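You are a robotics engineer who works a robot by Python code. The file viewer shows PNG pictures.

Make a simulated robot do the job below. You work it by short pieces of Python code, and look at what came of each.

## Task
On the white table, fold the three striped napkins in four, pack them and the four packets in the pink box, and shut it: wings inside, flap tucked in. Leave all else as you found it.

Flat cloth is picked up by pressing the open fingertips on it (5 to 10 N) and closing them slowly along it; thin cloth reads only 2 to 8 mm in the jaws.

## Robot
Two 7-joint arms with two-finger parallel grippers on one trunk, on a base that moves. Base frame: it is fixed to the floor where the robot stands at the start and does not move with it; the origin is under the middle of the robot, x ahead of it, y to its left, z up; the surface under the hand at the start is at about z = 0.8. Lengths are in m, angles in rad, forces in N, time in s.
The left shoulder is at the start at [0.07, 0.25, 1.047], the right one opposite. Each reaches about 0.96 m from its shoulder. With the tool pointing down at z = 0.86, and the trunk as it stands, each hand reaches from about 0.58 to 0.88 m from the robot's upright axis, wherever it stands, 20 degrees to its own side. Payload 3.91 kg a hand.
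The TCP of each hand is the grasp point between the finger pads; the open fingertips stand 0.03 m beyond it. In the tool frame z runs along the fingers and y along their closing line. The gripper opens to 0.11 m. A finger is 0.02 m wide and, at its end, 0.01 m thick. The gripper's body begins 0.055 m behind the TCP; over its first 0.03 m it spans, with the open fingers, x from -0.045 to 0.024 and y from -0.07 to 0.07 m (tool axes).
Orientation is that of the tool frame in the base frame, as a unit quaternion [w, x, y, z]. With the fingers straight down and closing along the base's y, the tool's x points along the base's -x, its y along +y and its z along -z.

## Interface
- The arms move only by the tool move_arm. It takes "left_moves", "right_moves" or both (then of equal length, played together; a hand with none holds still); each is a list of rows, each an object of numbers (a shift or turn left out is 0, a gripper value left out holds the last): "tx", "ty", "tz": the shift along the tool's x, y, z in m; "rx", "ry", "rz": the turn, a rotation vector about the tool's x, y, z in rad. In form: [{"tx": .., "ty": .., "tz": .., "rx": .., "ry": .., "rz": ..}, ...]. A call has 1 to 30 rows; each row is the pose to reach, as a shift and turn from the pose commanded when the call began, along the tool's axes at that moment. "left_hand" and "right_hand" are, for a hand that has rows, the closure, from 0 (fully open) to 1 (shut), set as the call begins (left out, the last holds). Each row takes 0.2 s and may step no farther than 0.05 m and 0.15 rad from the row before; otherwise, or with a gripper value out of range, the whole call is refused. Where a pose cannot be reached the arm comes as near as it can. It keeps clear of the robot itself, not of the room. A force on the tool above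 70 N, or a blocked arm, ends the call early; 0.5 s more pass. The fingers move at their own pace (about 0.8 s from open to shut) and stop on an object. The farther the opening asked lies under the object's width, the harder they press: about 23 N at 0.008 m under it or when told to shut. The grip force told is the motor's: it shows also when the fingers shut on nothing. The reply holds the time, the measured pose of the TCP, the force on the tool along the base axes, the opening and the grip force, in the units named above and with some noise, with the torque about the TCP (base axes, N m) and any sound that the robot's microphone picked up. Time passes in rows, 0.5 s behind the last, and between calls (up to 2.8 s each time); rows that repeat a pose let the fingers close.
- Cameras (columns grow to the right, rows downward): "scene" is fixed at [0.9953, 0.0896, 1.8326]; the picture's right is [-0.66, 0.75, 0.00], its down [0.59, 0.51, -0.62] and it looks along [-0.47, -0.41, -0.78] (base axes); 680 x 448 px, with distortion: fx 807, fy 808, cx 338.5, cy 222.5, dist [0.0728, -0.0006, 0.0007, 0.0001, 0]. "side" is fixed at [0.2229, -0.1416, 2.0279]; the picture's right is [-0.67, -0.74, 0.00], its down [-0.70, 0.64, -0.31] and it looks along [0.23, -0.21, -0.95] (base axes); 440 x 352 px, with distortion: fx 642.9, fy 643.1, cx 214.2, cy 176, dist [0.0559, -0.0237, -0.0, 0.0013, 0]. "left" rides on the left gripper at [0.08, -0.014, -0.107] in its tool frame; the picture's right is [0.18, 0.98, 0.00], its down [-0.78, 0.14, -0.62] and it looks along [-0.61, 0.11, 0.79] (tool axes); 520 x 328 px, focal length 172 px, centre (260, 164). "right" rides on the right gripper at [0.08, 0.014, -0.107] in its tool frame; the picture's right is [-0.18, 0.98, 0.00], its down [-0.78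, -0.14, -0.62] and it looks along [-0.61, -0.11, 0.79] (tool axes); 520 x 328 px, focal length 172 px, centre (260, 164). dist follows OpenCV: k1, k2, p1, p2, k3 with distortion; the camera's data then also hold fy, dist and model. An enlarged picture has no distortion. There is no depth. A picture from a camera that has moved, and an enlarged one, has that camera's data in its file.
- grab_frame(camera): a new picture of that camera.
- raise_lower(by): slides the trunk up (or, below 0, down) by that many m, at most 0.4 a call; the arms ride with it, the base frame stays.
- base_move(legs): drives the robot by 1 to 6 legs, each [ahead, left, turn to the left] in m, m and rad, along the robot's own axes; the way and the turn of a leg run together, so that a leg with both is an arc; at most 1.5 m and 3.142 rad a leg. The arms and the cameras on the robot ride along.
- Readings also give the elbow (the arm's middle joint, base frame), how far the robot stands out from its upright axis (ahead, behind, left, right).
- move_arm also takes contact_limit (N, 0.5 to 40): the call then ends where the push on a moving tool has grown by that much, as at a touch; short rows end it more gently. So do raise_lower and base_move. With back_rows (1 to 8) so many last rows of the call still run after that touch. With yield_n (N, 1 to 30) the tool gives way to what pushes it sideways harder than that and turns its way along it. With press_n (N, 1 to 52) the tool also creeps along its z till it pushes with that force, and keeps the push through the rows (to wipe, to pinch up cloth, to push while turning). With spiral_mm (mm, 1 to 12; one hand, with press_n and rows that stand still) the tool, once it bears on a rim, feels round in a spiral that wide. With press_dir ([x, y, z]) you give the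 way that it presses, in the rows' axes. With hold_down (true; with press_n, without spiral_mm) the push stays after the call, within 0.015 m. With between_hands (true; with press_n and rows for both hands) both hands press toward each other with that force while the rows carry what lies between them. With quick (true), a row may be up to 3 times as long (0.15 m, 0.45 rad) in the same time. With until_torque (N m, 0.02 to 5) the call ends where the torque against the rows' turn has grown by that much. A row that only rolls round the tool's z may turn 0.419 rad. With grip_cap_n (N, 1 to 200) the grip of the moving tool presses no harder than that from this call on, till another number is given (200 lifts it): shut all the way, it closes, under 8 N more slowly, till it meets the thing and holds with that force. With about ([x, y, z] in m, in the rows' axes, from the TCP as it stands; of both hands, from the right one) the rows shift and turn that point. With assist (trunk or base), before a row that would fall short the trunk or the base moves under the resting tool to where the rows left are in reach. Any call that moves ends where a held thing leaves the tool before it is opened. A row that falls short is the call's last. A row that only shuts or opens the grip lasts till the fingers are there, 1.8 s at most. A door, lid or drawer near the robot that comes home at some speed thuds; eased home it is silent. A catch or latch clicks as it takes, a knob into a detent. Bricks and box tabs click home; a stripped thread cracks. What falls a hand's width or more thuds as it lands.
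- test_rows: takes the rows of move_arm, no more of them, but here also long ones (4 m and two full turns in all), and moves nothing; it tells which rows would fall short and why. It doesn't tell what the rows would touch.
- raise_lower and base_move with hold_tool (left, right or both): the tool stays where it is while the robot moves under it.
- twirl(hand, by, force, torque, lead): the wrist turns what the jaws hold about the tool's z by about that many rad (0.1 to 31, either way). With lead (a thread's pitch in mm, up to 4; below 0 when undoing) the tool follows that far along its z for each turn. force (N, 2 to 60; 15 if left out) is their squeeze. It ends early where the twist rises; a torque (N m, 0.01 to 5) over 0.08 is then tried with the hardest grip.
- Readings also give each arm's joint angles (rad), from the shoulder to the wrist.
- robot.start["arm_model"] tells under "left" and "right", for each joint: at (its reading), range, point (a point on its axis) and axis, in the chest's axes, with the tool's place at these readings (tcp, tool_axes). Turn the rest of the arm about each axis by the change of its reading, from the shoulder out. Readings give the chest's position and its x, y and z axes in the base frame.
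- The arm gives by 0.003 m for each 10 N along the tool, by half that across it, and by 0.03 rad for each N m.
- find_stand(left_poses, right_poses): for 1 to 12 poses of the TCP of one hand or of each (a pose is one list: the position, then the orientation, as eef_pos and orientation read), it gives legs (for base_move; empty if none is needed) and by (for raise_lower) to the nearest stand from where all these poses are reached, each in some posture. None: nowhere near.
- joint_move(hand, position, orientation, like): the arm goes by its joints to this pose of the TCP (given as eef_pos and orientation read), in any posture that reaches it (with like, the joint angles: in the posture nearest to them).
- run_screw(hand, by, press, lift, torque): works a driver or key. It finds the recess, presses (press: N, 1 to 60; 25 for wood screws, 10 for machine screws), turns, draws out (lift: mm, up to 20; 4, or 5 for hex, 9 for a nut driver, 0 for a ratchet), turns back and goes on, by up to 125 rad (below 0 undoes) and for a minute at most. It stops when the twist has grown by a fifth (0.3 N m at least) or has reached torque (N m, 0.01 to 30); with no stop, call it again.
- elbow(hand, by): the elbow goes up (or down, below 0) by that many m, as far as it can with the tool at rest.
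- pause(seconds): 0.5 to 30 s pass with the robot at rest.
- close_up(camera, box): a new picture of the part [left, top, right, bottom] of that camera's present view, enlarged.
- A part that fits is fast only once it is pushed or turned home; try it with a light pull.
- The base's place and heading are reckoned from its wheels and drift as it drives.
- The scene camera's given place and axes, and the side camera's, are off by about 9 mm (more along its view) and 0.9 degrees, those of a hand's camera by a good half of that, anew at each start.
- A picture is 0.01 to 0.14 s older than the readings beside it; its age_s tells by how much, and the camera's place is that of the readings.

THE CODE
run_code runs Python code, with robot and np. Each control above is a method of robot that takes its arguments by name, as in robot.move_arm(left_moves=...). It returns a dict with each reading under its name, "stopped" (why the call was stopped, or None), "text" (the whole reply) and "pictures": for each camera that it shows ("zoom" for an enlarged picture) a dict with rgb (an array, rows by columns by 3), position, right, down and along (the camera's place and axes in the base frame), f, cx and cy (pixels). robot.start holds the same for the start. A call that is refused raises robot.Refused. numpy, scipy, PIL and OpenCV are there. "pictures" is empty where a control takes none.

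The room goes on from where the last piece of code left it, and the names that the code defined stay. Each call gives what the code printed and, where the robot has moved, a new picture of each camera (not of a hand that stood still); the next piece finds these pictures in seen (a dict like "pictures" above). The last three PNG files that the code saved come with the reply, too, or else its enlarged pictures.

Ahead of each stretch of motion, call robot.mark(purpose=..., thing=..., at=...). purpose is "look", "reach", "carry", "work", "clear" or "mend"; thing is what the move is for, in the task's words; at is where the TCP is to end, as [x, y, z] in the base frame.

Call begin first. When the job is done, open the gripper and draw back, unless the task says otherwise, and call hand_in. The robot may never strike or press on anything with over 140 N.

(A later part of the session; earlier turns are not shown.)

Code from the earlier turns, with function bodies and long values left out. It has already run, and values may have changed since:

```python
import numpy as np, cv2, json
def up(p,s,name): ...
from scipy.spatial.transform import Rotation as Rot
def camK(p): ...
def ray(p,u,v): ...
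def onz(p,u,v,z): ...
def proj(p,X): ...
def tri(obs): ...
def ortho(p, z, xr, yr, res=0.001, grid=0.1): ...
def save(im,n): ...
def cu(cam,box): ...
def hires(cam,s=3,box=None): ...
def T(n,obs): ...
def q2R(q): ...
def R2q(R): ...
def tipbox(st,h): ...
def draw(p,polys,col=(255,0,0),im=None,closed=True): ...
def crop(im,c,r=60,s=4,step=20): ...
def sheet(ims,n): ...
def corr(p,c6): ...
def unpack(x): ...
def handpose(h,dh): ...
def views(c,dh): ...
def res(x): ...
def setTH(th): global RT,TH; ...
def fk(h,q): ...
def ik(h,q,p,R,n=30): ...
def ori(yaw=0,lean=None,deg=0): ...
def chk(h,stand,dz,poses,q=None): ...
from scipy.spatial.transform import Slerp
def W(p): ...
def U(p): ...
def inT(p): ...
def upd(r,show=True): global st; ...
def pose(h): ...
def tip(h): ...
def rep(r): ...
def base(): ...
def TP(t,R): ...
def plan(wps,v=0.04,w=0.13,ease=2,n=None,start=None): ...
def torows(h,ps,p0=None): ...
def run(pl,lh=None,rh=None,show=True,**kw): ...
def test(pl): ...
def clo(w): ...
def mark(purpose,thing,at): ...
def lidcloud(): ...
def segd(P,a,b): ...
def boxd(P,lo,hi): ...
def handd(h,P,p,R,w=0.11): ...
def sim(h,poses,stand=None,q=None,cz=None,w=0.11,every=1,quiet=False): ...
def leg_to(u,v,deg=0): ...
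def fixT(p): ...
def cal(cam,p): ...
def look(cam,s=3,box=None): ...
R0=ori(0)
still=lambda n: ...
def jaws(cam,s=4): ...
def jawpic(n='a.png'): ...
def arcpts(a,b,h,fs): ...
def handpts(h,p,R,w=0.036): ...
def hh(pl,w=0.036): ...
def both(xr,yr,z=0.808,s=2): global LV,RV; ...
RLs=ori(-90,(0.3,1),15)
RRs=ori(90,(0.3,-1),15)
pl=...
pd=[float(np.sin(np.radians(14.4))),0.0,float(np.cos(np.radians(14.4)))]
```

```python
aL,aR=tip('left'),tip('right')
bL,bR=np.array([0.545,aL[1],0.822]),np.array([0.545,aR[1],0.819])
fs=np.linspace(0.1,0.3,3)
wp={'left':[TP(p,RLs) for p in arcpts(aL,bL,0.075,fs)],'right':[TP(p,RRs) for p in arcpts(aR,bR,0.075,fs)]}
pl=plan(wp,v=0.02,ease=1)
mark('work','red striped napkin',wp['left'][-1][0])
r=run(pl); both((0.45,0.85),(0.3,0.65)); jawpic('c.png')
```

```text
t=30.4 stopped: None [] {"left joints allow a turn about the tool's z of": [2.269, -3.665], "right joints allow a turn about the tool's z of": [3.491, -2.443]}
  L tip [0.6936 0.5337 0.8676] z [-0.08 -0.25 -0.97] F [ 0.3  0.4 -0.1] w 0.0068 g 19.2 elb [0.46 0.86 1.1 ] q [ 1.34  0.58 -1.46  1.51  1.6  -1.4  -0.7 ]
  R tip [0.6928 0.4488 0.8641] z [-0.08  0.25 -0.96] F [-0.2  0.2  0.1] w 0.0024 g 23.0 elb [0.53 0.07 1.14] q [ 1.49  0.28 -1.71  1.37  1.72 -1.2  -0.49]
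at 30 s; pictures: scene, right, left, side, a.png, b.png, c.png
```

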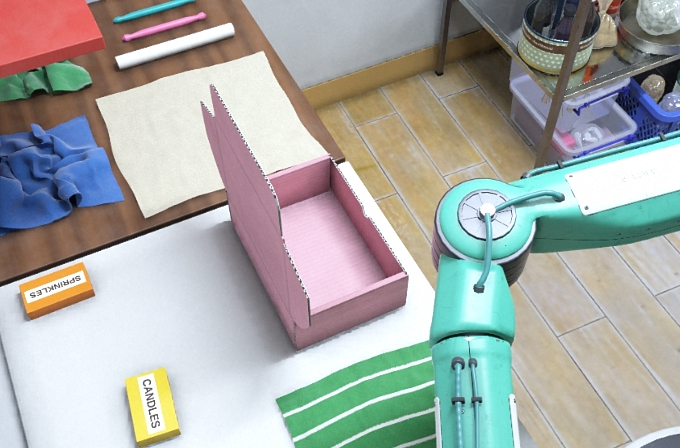

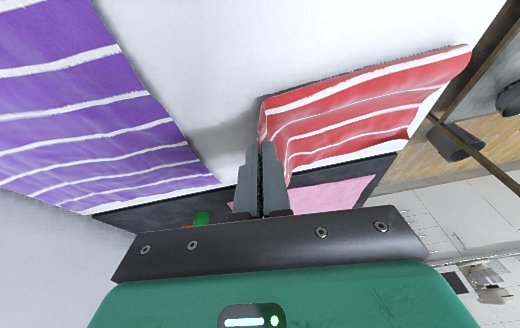

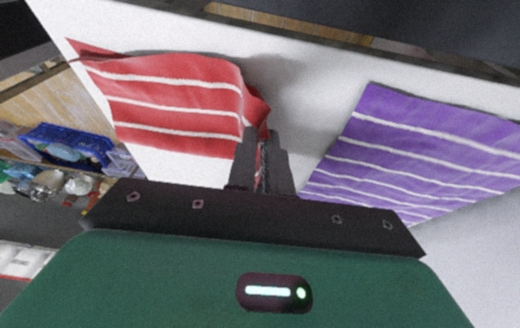

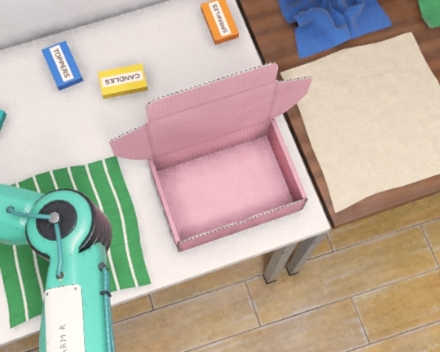

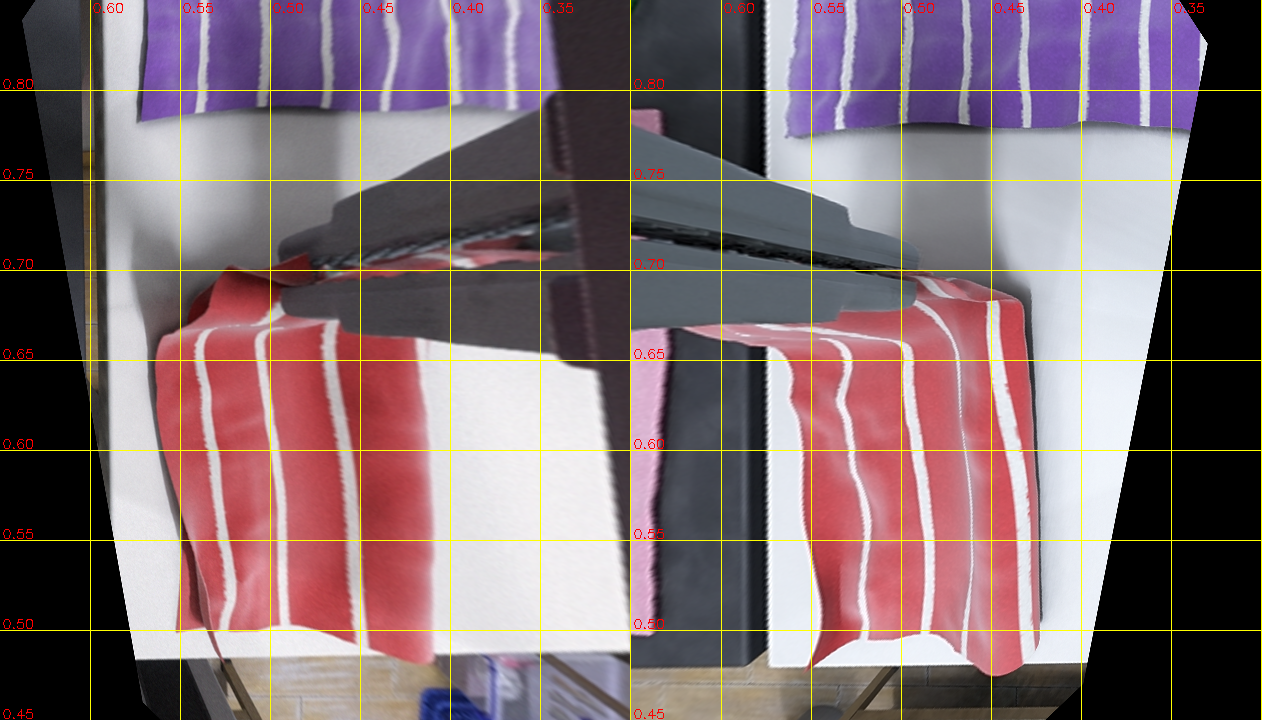

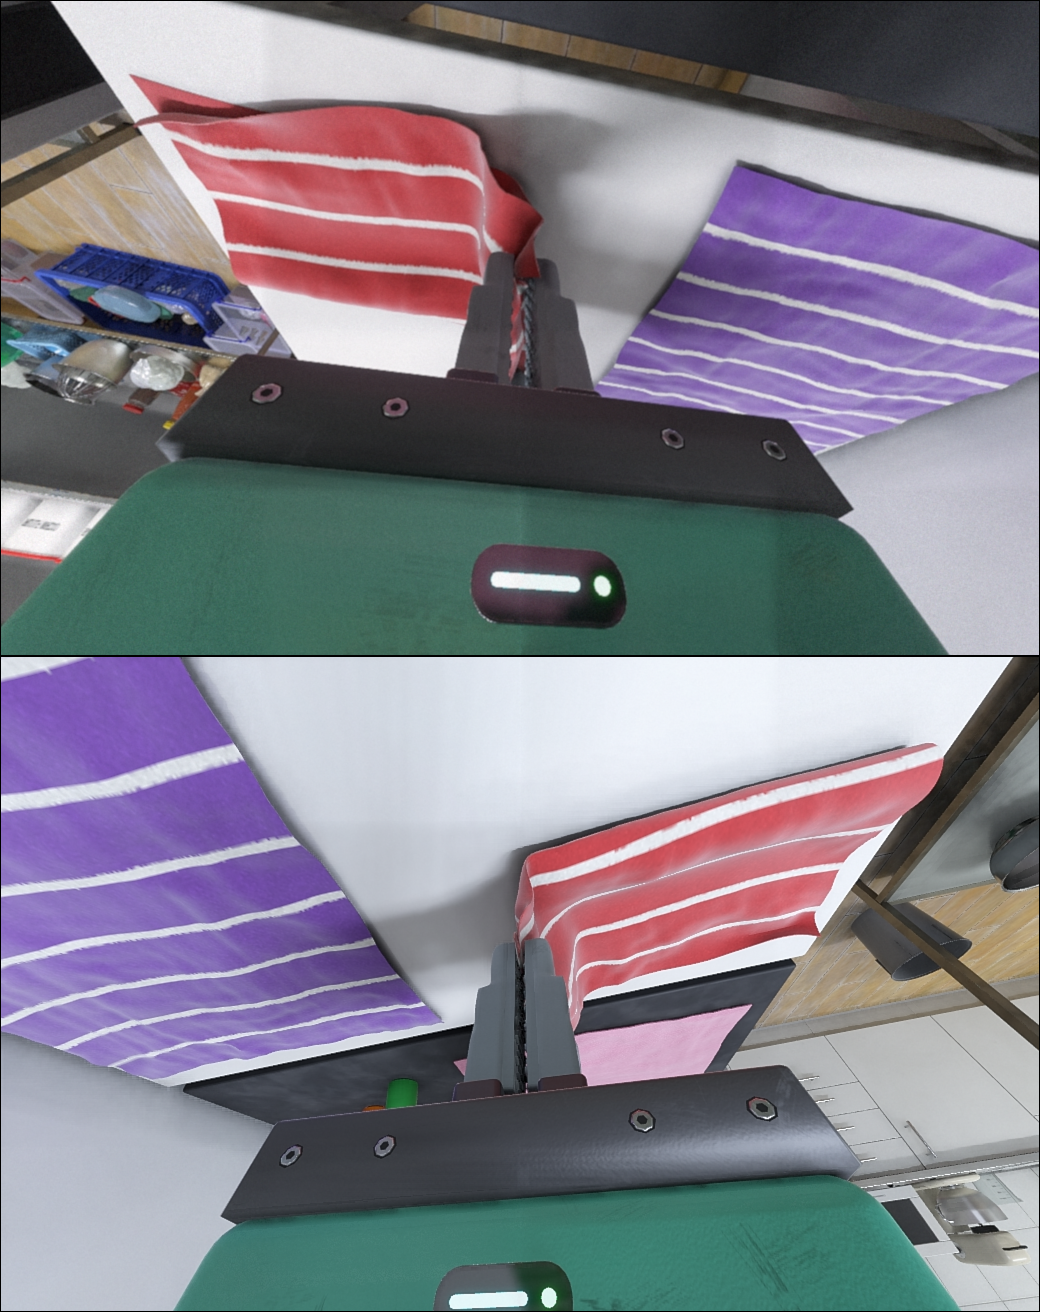

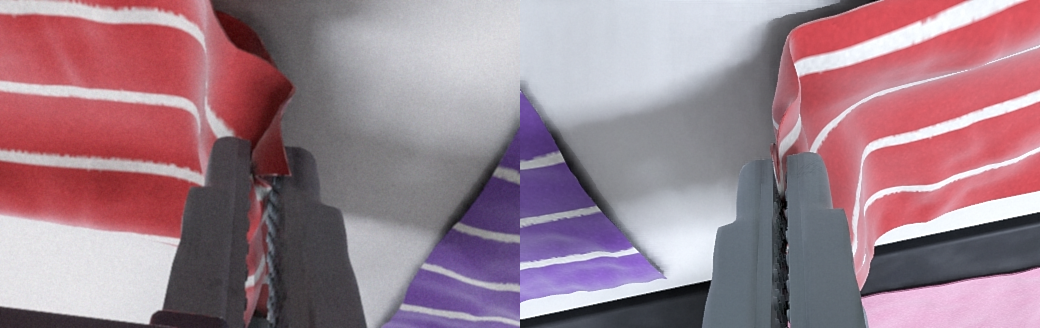

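```python
RLe=ori(-90,(-1.0,1),20);RRe=ori(90,(-1.0,-1),20)
def mix(Ra,Rb,f): return Slerp([0,1],Rot.from_matrix([Ra,Rb]))(f).as_matrix()
us=[(0.655,0.886,.15),(0.615,0.888,.4),(0.575,0.874,.7),(0.545,0.85,1)]
wp={'left':[TP((u,0.5335,z),mix(RLs,RLe,f)) for u,z,f in us],'right':[TP((u,0.4488,z-0.003),mix(RRs,RRe,f)) for u,z,f in us]}
pl=plan(wp,v=0.022,ease=1); print(hh(pl,0.01)); test(pl)
mark('work','red striped napkin',wp['left'][-1][0])
r=run(pl); both((0.42,0.72),(0.35,0.65),z=0.805); jawpic('c.png')
```

```text
[0.036 0.036 0.036 0.036 0.036 0.035 0.035 0.034 0.034]
9 rows; every row is in reach
t=32.7 stopped: None [] {"left joints allow a turn about the tool's z of": [3.316, -3.84], "right joints allow a turn about the tool's z of": [3.84, -3.84]}
  L tip [0.5446 0.5328 0.8495] z [ 0.24 -0.24 -0.94] F [ 0.9  0.2 -0.1] w 0.0068 g 19.2 elb [0.39 0.94 1.09] q [ 1.24  0.83 -1.56  2.2   1.06 -1.22 -0.17]
  R tip [0.5455 0.4495 0.8471] z [ 0.25  0.24 -0.94] F [-0.1  0.3  0.1] w 0.0024 g 23.0 elb [0.53 0.04 1.16] q [ 1.55  0.35 -1.89  2.03  1.08 -1.1   0.28]
at 33 s; pictures: scene, right, left, side, a.png, b.png, c.png
```

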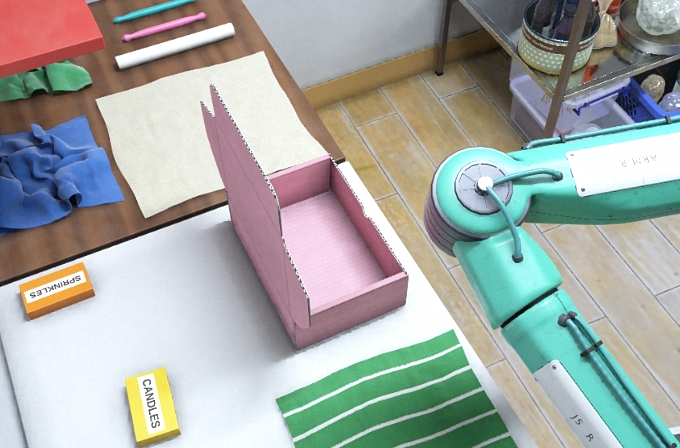

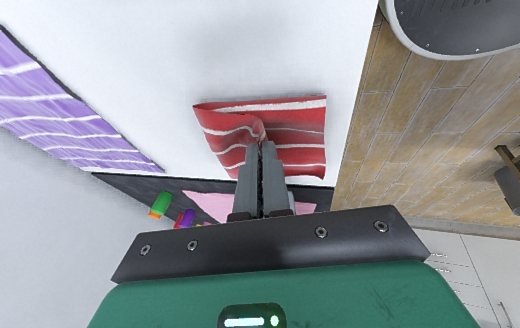

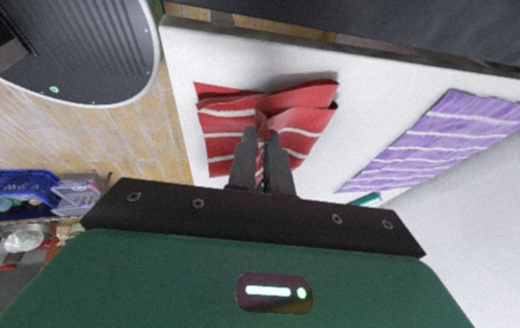

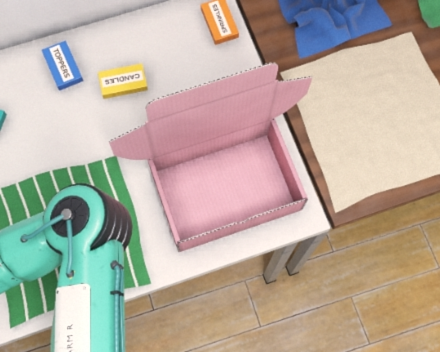

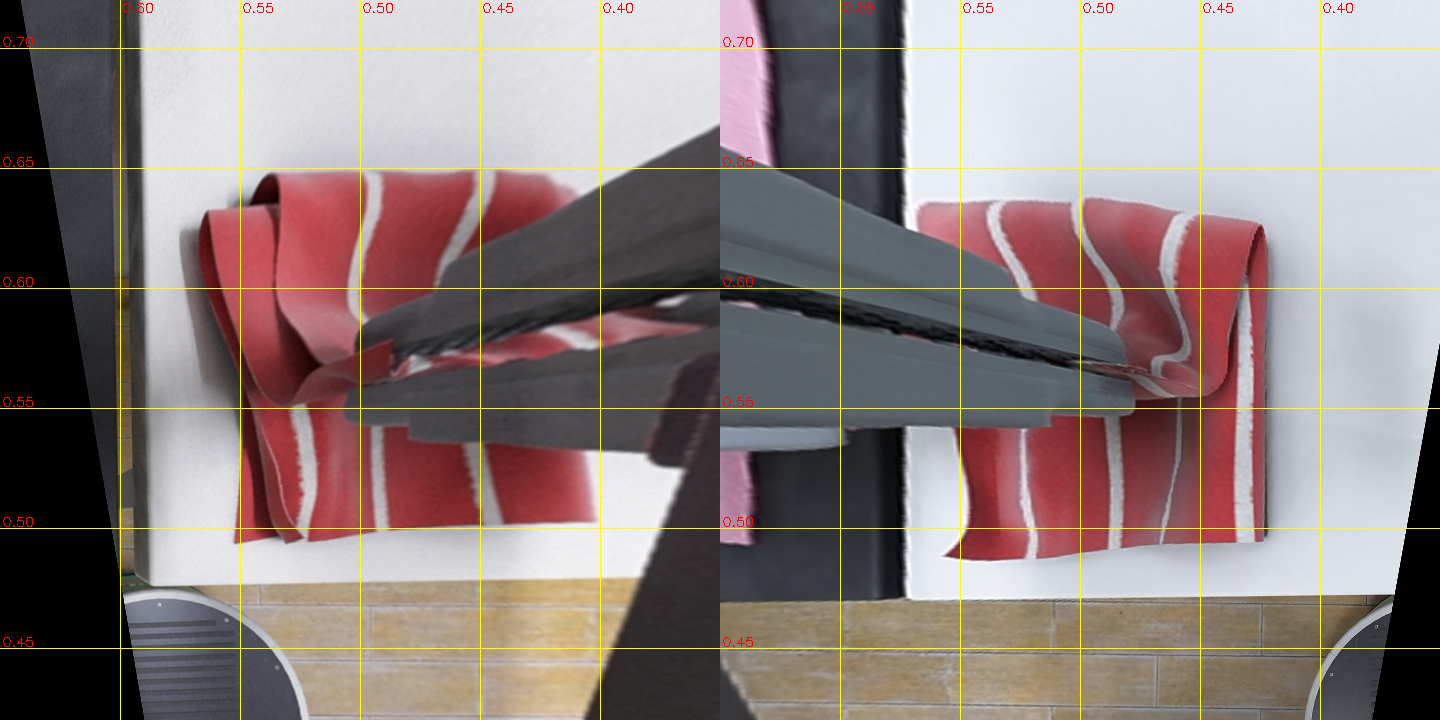

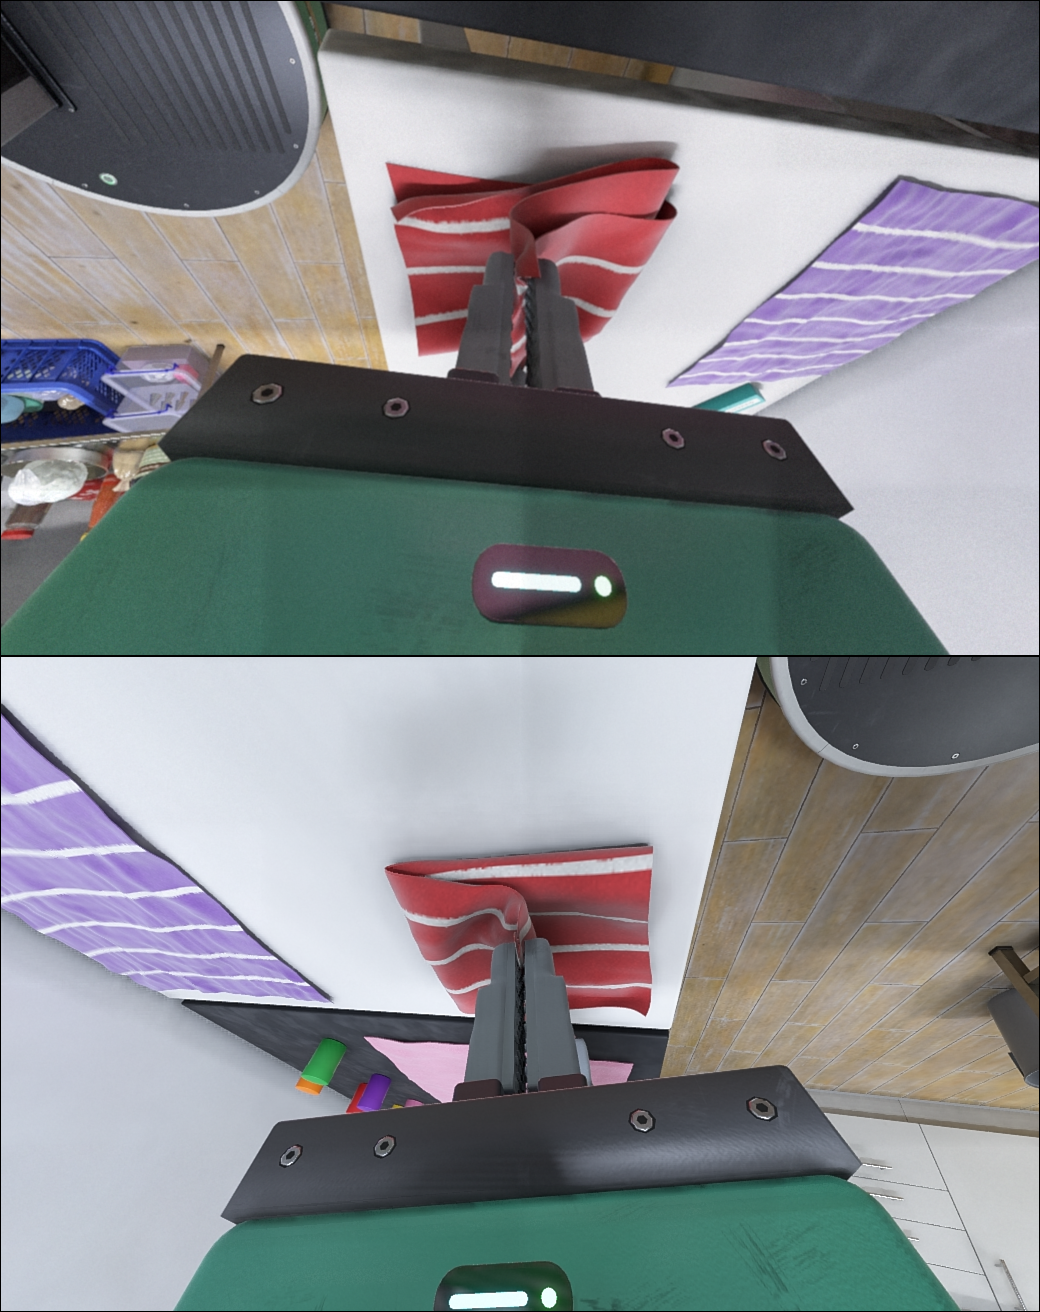

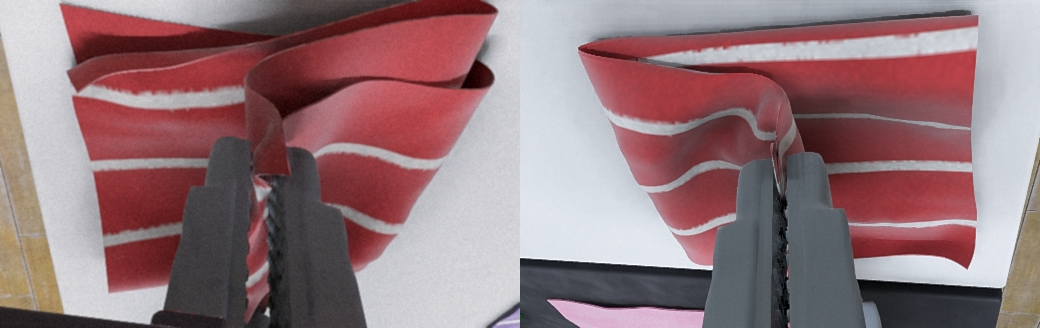

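```python
RLf=ori(-90,(-1.5,1),26);RRf=ori(90,(-1.5,-1),26)
pl=plan({'left':[TP((0.514,0.534,0.828),RLf)],'right':[TP((0.512,0.447,0.825),RRf)]},v=0.02,ease=1); print(hh(pl,0.03))
mark('work','red striped napkin',pl['left'][-1][0])
r=run(pl)
mark('clear','red striped napkin',(0.62,0.46,0.96))
r=upd(robot.move_arm(left_moves=still(1),right_moves=still(1),left_hand=clo(0.032),right_hand=clo(0.032)),False)
jawpic('c.png')
pl=plan({'left':[TP((0.485,0.534,0.85),RLf),TP((0.50,0.53,0.91),ori(-70,(-.5,1),15)),TP((0.60,0.47,0.93),R0)],
         'right':[TP((0.483,0.447,0.847),RRf),TP((0.475,0.40,0.90),ori(70,(-.5,-1),15)),TP((0.475,0.31,0.92),R0)]},w=0.14)
print(hh(pl)); test(pl); sim('right',pl['right'],every=4);sim('left',pl['left'],every=4)
r=run(pl)
both((0.42,0.82),(0.2,0.62),z=0.81)
```

```text
[0.033 0.034 0.035 0.036]
t=33.8 stopped: None [] {"left joints allow a turn about the tool's z of": [3.665, -4.363], "right joints allow a turn about the tool's z of": [3.84, -4.363]}
  L tip [0.5138 0.5342 0.8279] z [ 0.37 -0.24 -0.9 ] F [ 1.4  0.3 -0.2] w 0.0064 g 18.9 elb [0.37 0.95 1.06] q [ 1.14  0.87 -1.61  2.33  0.75 -1.22 -0.04]
  R tip [0.5118 0.4466 0.8249] z [ 0.36  0.24 -0.9 ] F [0.3 0.4 0.4] w 0.0024 g 23.4 elb [0.53 0.05 1.14] q [ 1.48  0.32 -1.95  2.14  0.8  -1.2   0.49]
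[0.036 0.036 0.037 0.05  0.066 0.07  0.066 0.063 0.062 0.065 0.064 0.06  0.06  0.065 0.058 0.053]
16 rows; every row is in reach
r [0.501 0.447 0.831] err 0.000 arm 0.154 hand 0.388 [ 1.48  0.31 -1.94  2.17  0.8  -1.22  0.52] elb [0.53 0.06 1.14]
r [0.476 0.406 0.897] err 0.000 arm 0.146 hand 0.382 [ 1.54  0.47 -1.76  2.25  1.21 -1.24  0.6 ] elb [ 0.51 -0.    1.17]
r [0.475 0.361 0.912] err 0.000 arm 0.149 hand 0.359 [ 1.55  0.56 -1.71  2.28  1.33 -1.35  1.01] elb [ 0.5  -0.03  1.17]
r [0.475 0.324 0.919] err 0.000 arm 0.155 hand 0.333 [ 1.56  0.61 -1.69  2.27  1.44 -1.45  1.44] elb [ 0.49 -0.05  1.17]
r [0.475 0.31  0.92 ] err 0.000 arm 0.158 hand 0.323 [ 1.56  0.63 -1.68  2.25  1.49 -1.48  1.65] elb [ 0.49 -0.06  1.17]
l [0.503 0.534 0.834] err 0.000 arm 0.619 hand 0.570 [ 1.14  0.88 -1.61  2.36  0.75 -1.23 -0.03] elb [0.37 0.95 1.06]
l [0.497 0.531 0.906] err 0.000 arm 0.605 hand 0.564 [ 1.28  0.84 -1.44  2.32  1.25 -1.39  0.17] elb [0.39 0.94 1.1 ]
l [0.531 0.519 0.922] err 0.000 arm 0.564 hand 0.523 [ 1.32  0.72 -1.41  2.18  1.33 -1.53  0.64] elb [0.43 0.91 1.1 ]
l [0.575 0.49  0.929] err 0.000 arm 0.503 hand 0.455 [ 1.35  0.55 -1.4   1.97  1.38 -1.66  1.1 ] elb [0.47 0.85 1.1 ]
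l [0.6  0.47 0.93] err 0.000 arm 0.470 hand 0.428 [ 1.36  0.46 -1.39  1.82  1.41 -1.7   1.31] elb [0.49 0.82 1.1 ]
t=38.7 stopped: None [] {"left joints allow a turn about the tool's z of": [4.189, -1.745], "right joints allow a turn about the tool's z of": [1.396, -4.538]}
  L tip [0.6    0.4716 0.9309] z [ 0. -0. -1.] F [-0.1  0.2  0.2] w 0.0316 g 0.0 elb [0.48 0.82 1.11] q [ 1.37  0.46 -1.38  1.83  1.41 -1.7   1.32]
  R tip [0.4746 0.3107 0.9204] z [ 0.  0. -1.] F [-0.2  0.3  0. ] w 0.032 g 0.0 elb [ 0.48 -0.06  1.18] q [ 1.57  0.63 -1.68  2.26  1.5  -1.48  1.66]
at 39 s; pictures: scene, right, left, side, c.png, a.png, b.png
```

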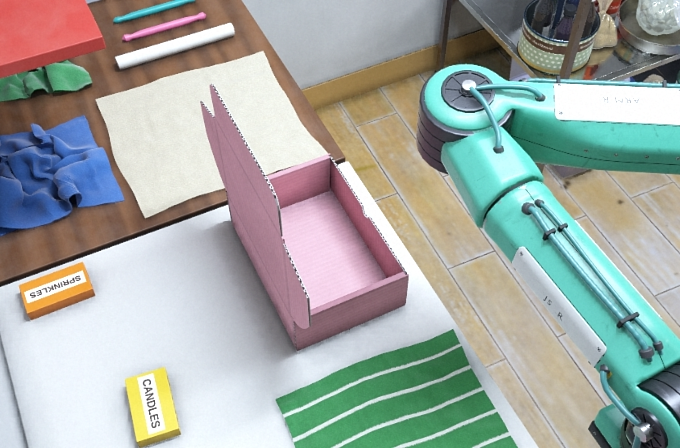

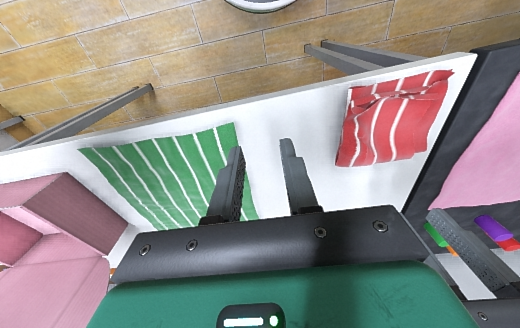

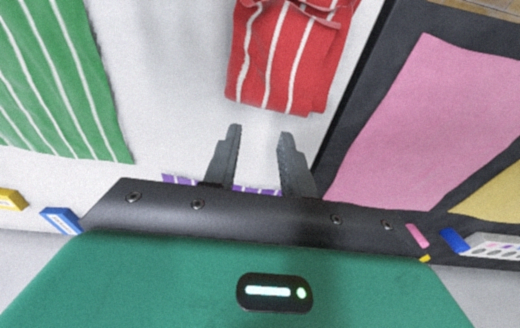

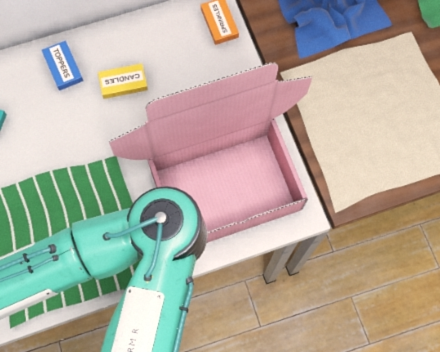

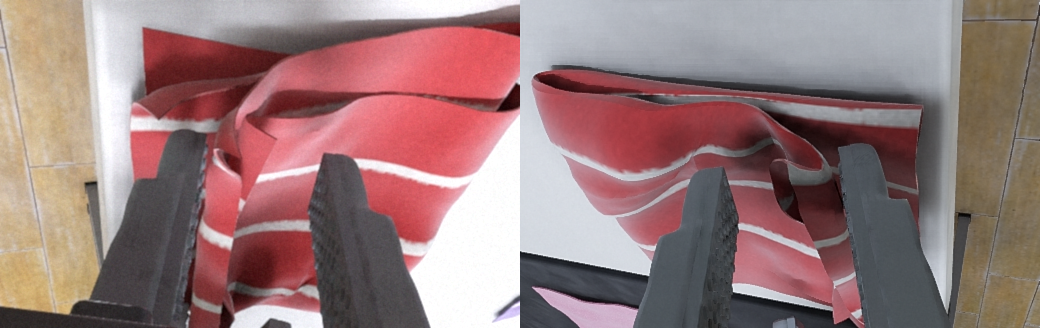

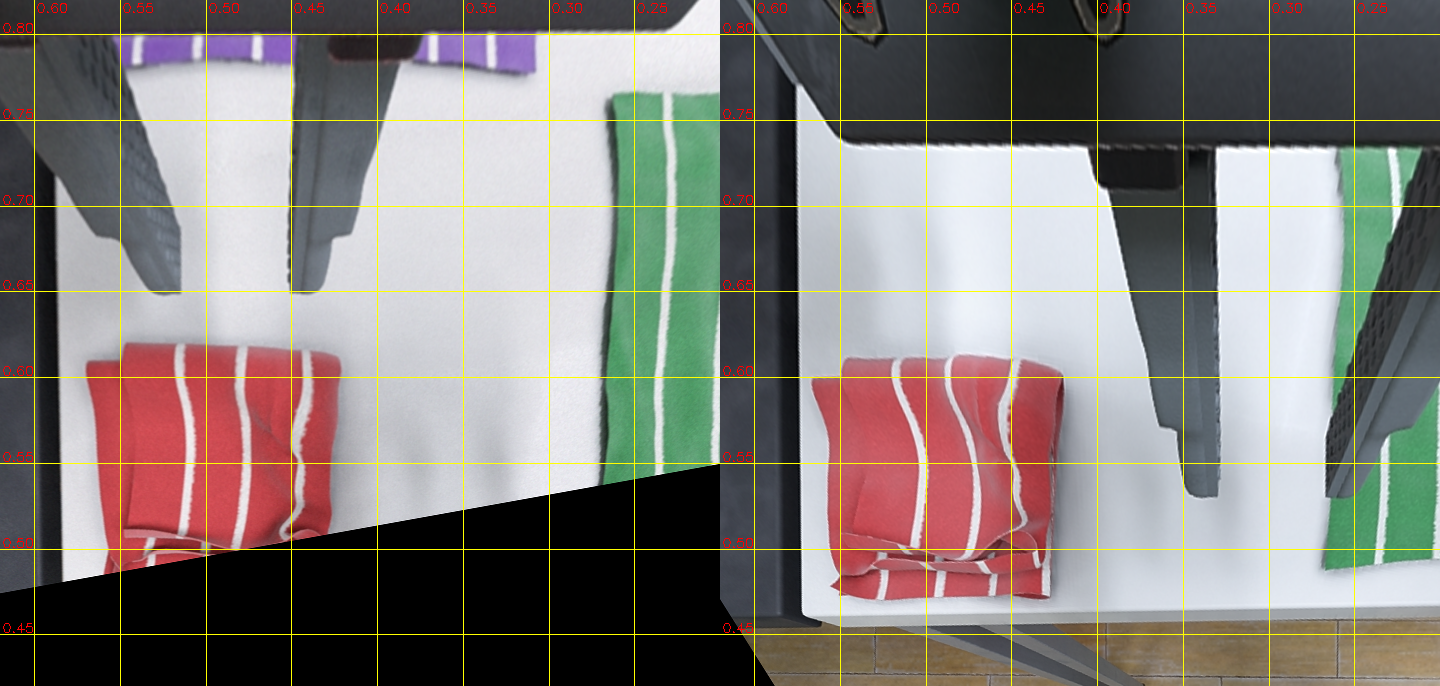

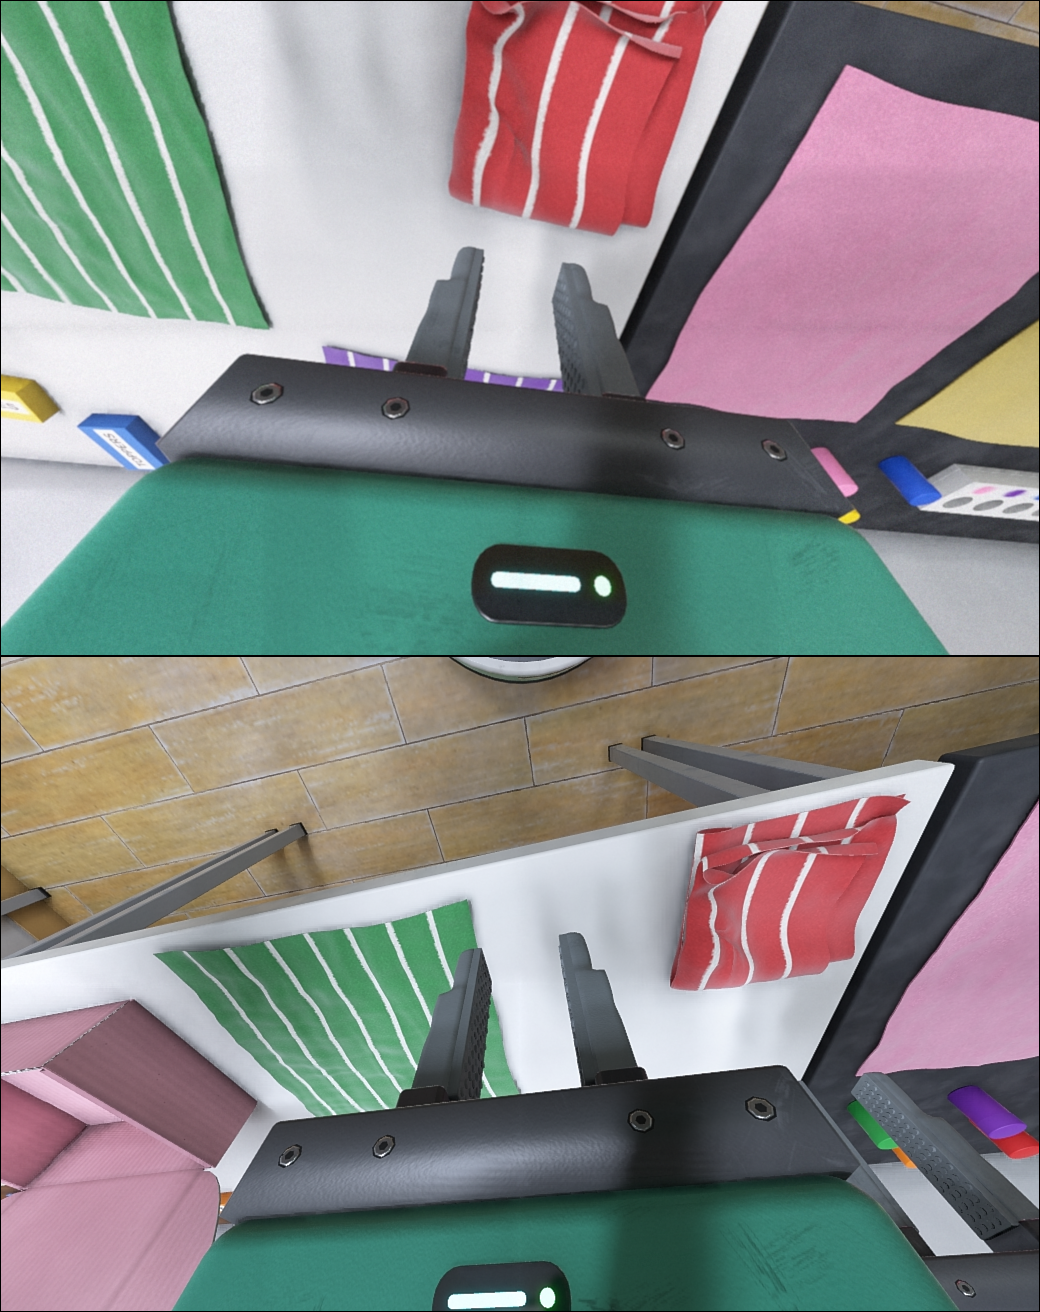

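```python
a=look('right',6,[325,55,465,175]); save(a['rgb'],'a.png')
b=look('left',6,[215,0,375,125]); save(b['rgb'],'b.png')
```

```text
at 39 s; pictures: a.png, b.png
```

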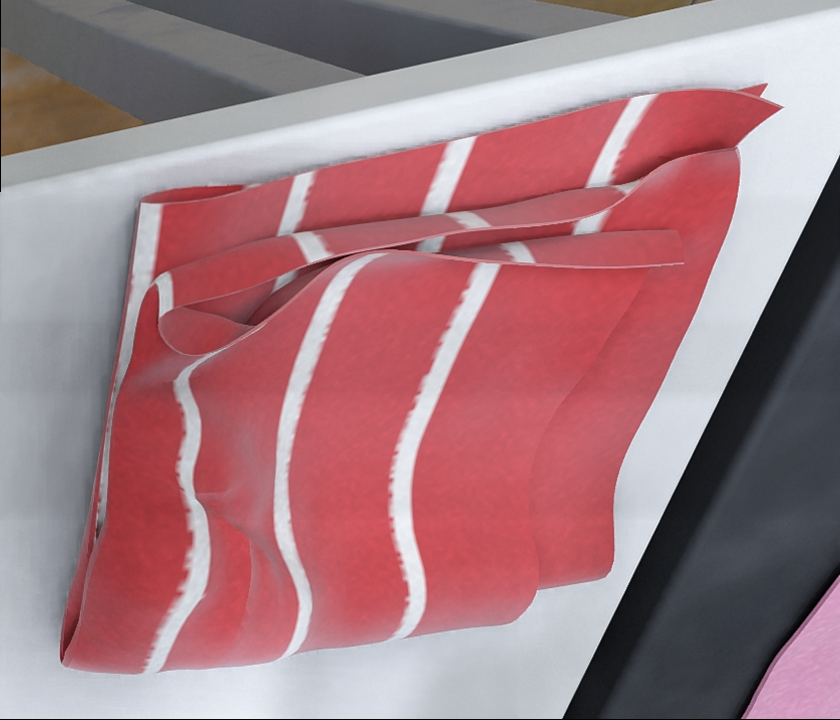

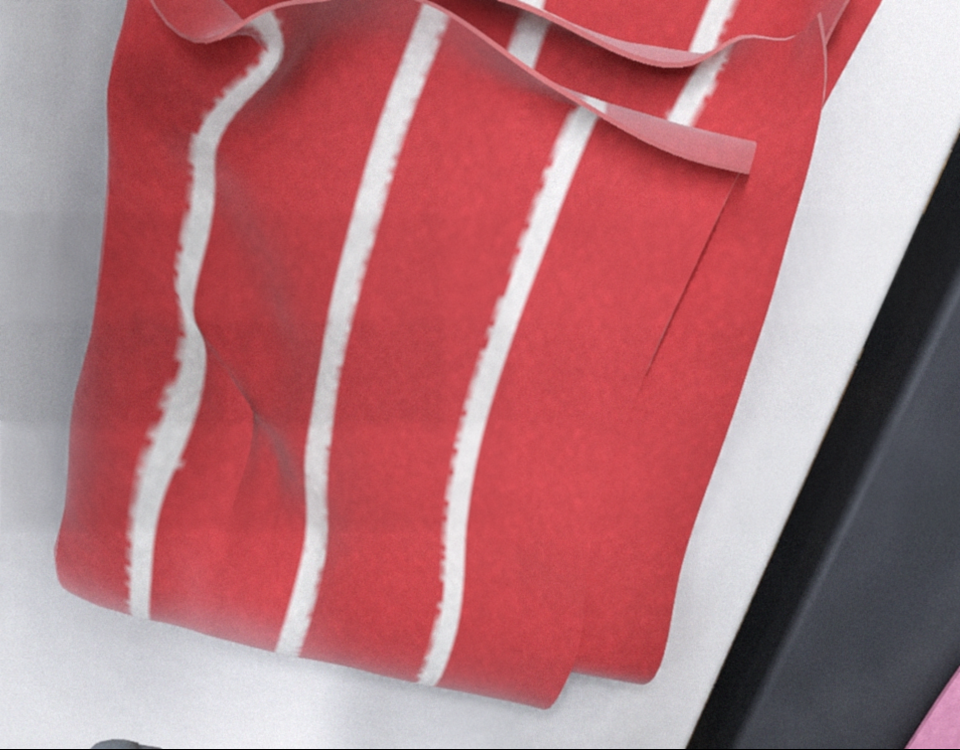

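```python
RH=ori(-70,(1,0.5),28);RS=ori(0,(-1,0),25)
pl=plan({'left':[TP((0.60,0.495,0.87),mix(R0,RH,.85)),TP((0.592,0.495,0.815),RH)],'right':[TP((0.53,0.47,0.875),mix(R0,RS,.9)),TP((0.54,0.490,0.815),RS)]},w=0.14)
print(hh(pl,0.06)); test(pl); sim('right',pl['right'],every=4);sim('left',pl['left'],every=4)
```

```text
[0.054 0.054 0.055 0.049 0.04  0.034 0.028 0.024 0.022 0.017 0.014 0.012]
12 rows; every row is in reach
r [0.477 0.319 0.92 ] err 0.000 arm 0.155 hand 0.331 [ 1.57  0.6  -1.69  2.25  1.48 -1.48  1.68] elb [ 0.49 -0.05  1.18]
r [0.502 0.4   0.91 ] err 0.000 arm 0.158 hand 0.395 [ 1.57  0.36 -1.72  2.14  1.3  -1.49  1.84] elb [0.53 0.04 1.17]
r [0.528 0.467 0.878] err 0.000 arm 0.188 hand 0.451 [ 1.53  0.16 -1.81  2.01  1.07 -1.5   1.95] elb [0.54 0.12 1.16]
r [0.54  0.49  0.815] err 0.000 arm 0.190 hand 0.473 [ 1.45  0.08 -1.9   1.9   0.92 -1.45  1.98] elb [0.54 0.15 1.12]
l [0.601 0.473 0.931] err 0.000 arm 0.477 hand 0.432 [ 1.36  0.47 -1.38  1.83  1.42 -1.69  1.26] elb [0.48 0.83 1.1 ]
l [0.605 0.488 0.916] err 0.000 arm 0.512 hand 0.458 [ 1.3   0.54 -1.34  1.76  1.55 -1.62  0.67] elb [0.47 0.85 1.09]
l [0.6   0.495 0.873] err 0.000 arm 0.521 hand 0.488 [ 1.21  0.53 -1.33  1.61  1.68 -1.63  0.03] elb [0.46 0.84 1.06]
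l [0.592 0.495 0.815] err 0.000 arm 0.516 hand 0.491 [ 1.13  0.49 -1.36  1.51  1.67 -1.62 -0.26] elb [0.46 0.83 1.03]
at 39 s; pictures: scene, side
```

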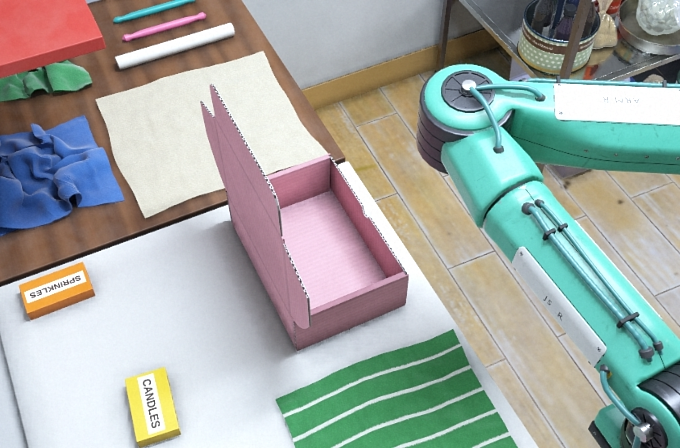

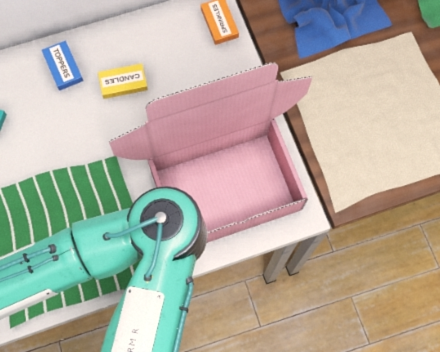

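```python
RH=ori(-75,(1,0.4),34);RS=ori(0,(-1,0),27)
pl=plan({'left':[TP((0.60,0.495,0.87),mix(R0,RH,.9)),TP((0.592,0.495,0.816),RH)],'right':[TP((0.532,0.475,0.875),mix(R0,RS,.9)),TP((0.536,0.490,0.812),RS)]},w=0.14)
print(hh(pl,0.06)); test(pl)
mark('reach','red striped napkin',pl['right'][-1][0])
r=run(pl,lh=1,rh=clo(0.06))
mark('work','red striped napkin',TP((0.47,0.49,0.81),RS)[0])
r=upd(robot.move_arm(left_moves=still(4),press_n=3,hold_down=True,press_dir=[float(x) for x in RH.T@[0,0,-1]]))
jawpic('c.png')
```

```text
[0.054 0.055 0.056 0.049 0.042 0.037 0.033 0.032 0.032 0.034 0.034 0.033 0.033]
13 rows; every row is in reach
t=42.4 stopped: None [] {"left joints allow a turn about the tool's z of": [2.618, -3.491], "right joints allow a turn about the tool's z of": [2.094, -3.665]}
  L tip [0.592  0.4946 0.8152] z [-0.52 -0.21 -0.83] F [-0.5  0.6 -0.5] w 0.0 g 0.2 elb [0.46 0.82 1.02] q [ 1.12  0.45 -1.33  1.42  1.73 -1.7  -0.38]
  R tip [0.5352 0.4897 0.8114] z [ 0.45 -0.   -0.89] F [ 0.2  0.3 -0.2] w 0.06 g 0.0 elb [0.54 0.15 1.12] q [ 1.45  0.08 -1.92  1.92  0.88 -1.47  2.02]
t=43.6 stopped: None [] {'left_mean force': [-0.4, 0.57, -0.15], 'left_still pressing with': 3, 'right_mean force': [0.39, -0.04, 0.05], "left joints allow a turn about the tool's z of": [2.618, -3.491]}
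  L tip [0.5923 0.4946 0.8112] z [-0.52 -0.21 -0.83] F [-0.5  0.6  0.3] w 0.0 g 0.1 elb [0.46 0.82 1.02] q [ 1.11  0.45 -1.33  1.41  1.73 -1.7  -0.38]
  R tip [0.5352 0.4898 0.8115] z [ 0.45 -0.   -0.89] F [0.6 0.1 0. ] w 0.06 g 0.0 elb [0.54 0.15 1.12] q [ 1.45  0.08 -1.92  1.92  0.88 -1.47  2.02]
at 44 s; pictures: scene, right, left, side, c.png
```

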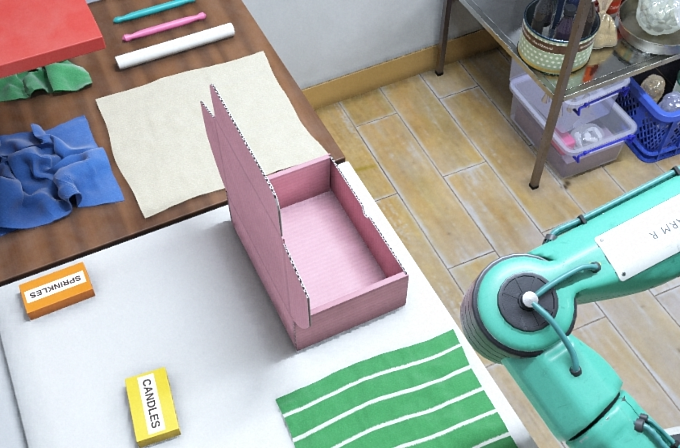

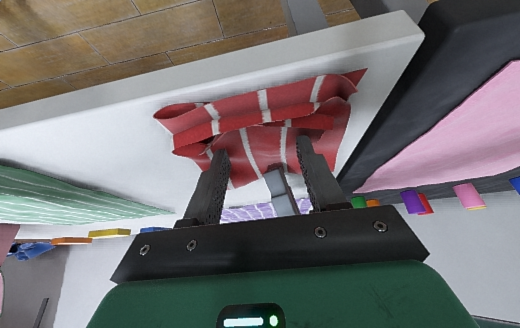

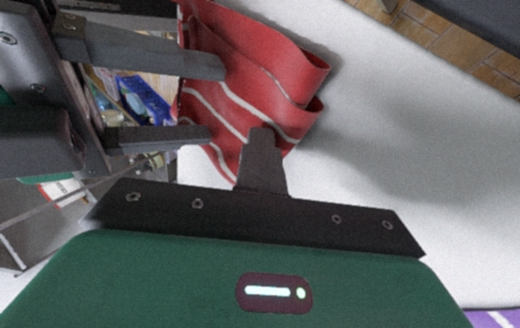

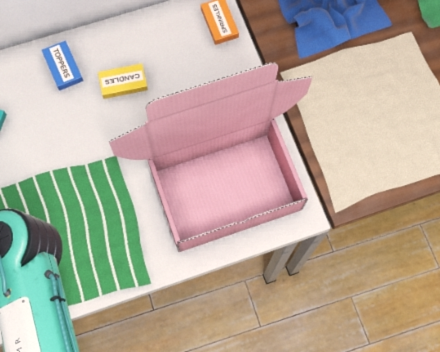

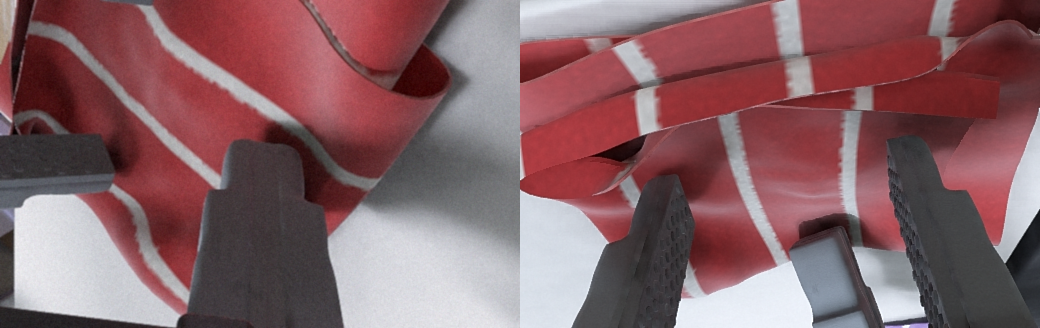

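```python
pl=plan({'right':[TP((0.52,0.49,0.8095),RS),TP((0.472,0.49,0.809),RS),TP((0.455,0.488,0.83),RS),TP((0.465,0.45,0.875),mix(R0,RS,.6))]},v=0.016,ease=1)
test(pl)
r=run(pl)
a=look('right',3,[120,20,420,200]); save(a['rgb'],'a.png')
b=look('left',3,[80,0,380,200]); save(b['rgb'],'b.png')
```

```text
11 rows; every row is in reach
t=46.7 stopped: None [] {'left_still pressing with': 3, "right joints allow a turn about the tool's z of": [1.222, -5.236]}
  L tip [0.5925 0.4944 0.8108] z [-0.52 -0.21 -0.83] F [-0.2  0.7  2.6] w 0.0 g 0.1 elb [0.46 0.82 1.02] q [ 1.11  0.45 -1.33  1.41  1.73 -1.7  -0.39]
  R tip [0.465  0.449  0.8739] z [ 0.28  0.   -0.96] F [0.2 0.4 0. ] w 0.06 g 0.0 elb [0.54 0.11 1.14] q [ 1.49  0.19 -1.77  2.15  1.12 -1.56  2.02]
at 47 s; pictures: scene, right, side, a.png, b.png
```

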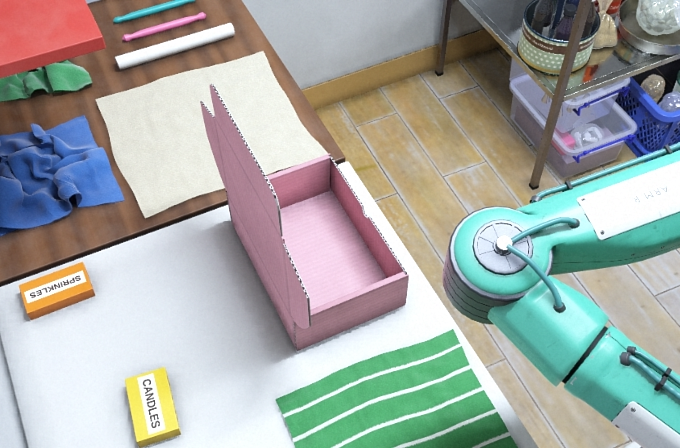

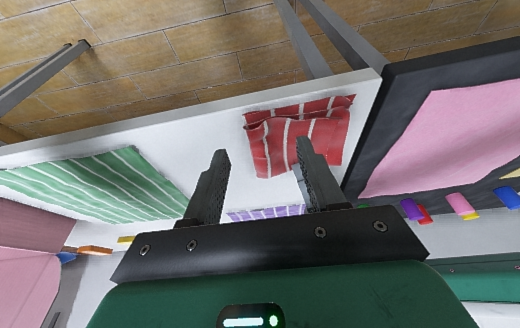

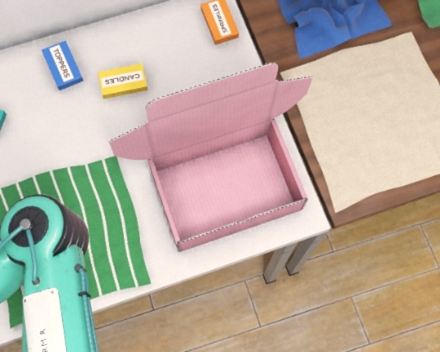

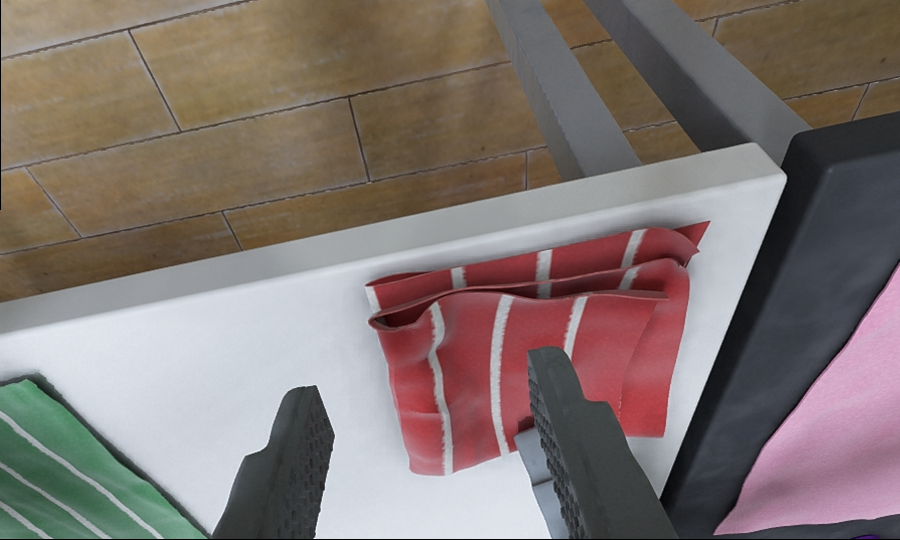

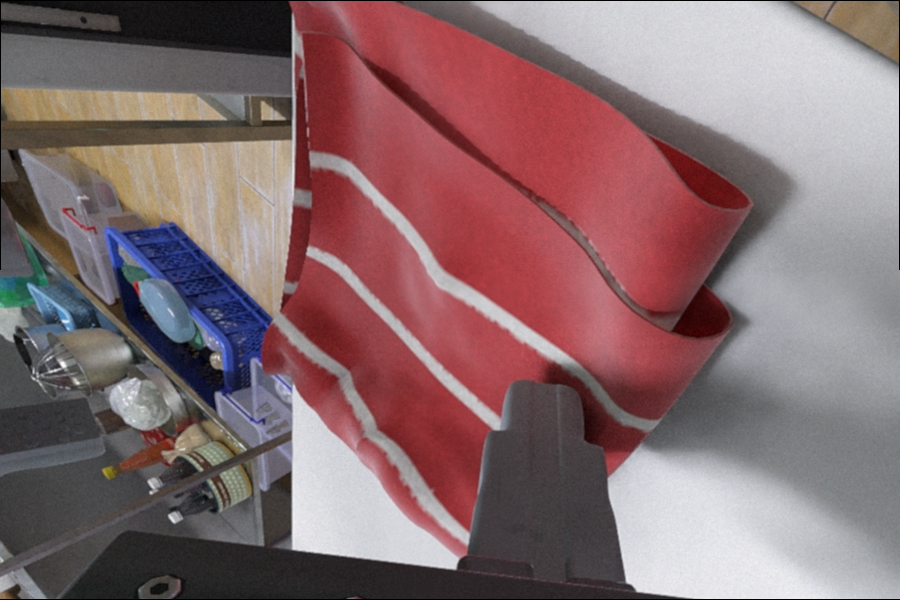

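```python
pl=plan({'left':[TP((0.61,0.49,0.87),mix(R0,RH,.85)),TP((0.705,0.325,0.875),R0)],'right':[TP((0.47,0.40,0.885),mix(R0,RS,.4)),TP((0.478,0.32,0.875),R0)]},w=0.14)
print(hh(pl,0.06)); test(pl)
mark('reach','green striped napkin',(0.74,0.25,0.905))
r=run(pl,lh=clo(0.032),rh=clo(0.032),show=False)
r=upd(robot.base_move(legs=[leg_to(0.10,0.33,0)])); print(base())
both((0.44,0.84),(-0.08,0.45),z=0.804)
```

```text
[0.088 0.089 0.101 0.106 0.108 0.111 0.109 0.106 0.089 0.074 0.061 0.058 0.06 ]
13 rows; every row is in reach
t=52.1 stopped: None [] {}
  L tip [0.7372 0.2375 0.8741] z [-0. -0. -1.] F [ 0.2 -0.1  0.2] w 0.032 g 0.0 elb [0.56 0.57 1.09] q [ 1.35  0.02 -1.45  1.18  1.32 -1.59  1.11]
  R tip [0.5116 0.2394 0.8758] z [ 0.01 -0.   -1.  ] F [-0.2  0.  -0.1] w 0.032 g 0.1 elb [ 0.51 -0.13  1.14] q [ 1.49  0.59 -1.73  2.22  1.38 -1.46  1.67]
(np.float64(0.10292361219699801), np.float64(0.33432587403956926), np.float64(-0.26101602571984484))
at 52 s; pictures: scene, right, left, side, a.png, b.png
```

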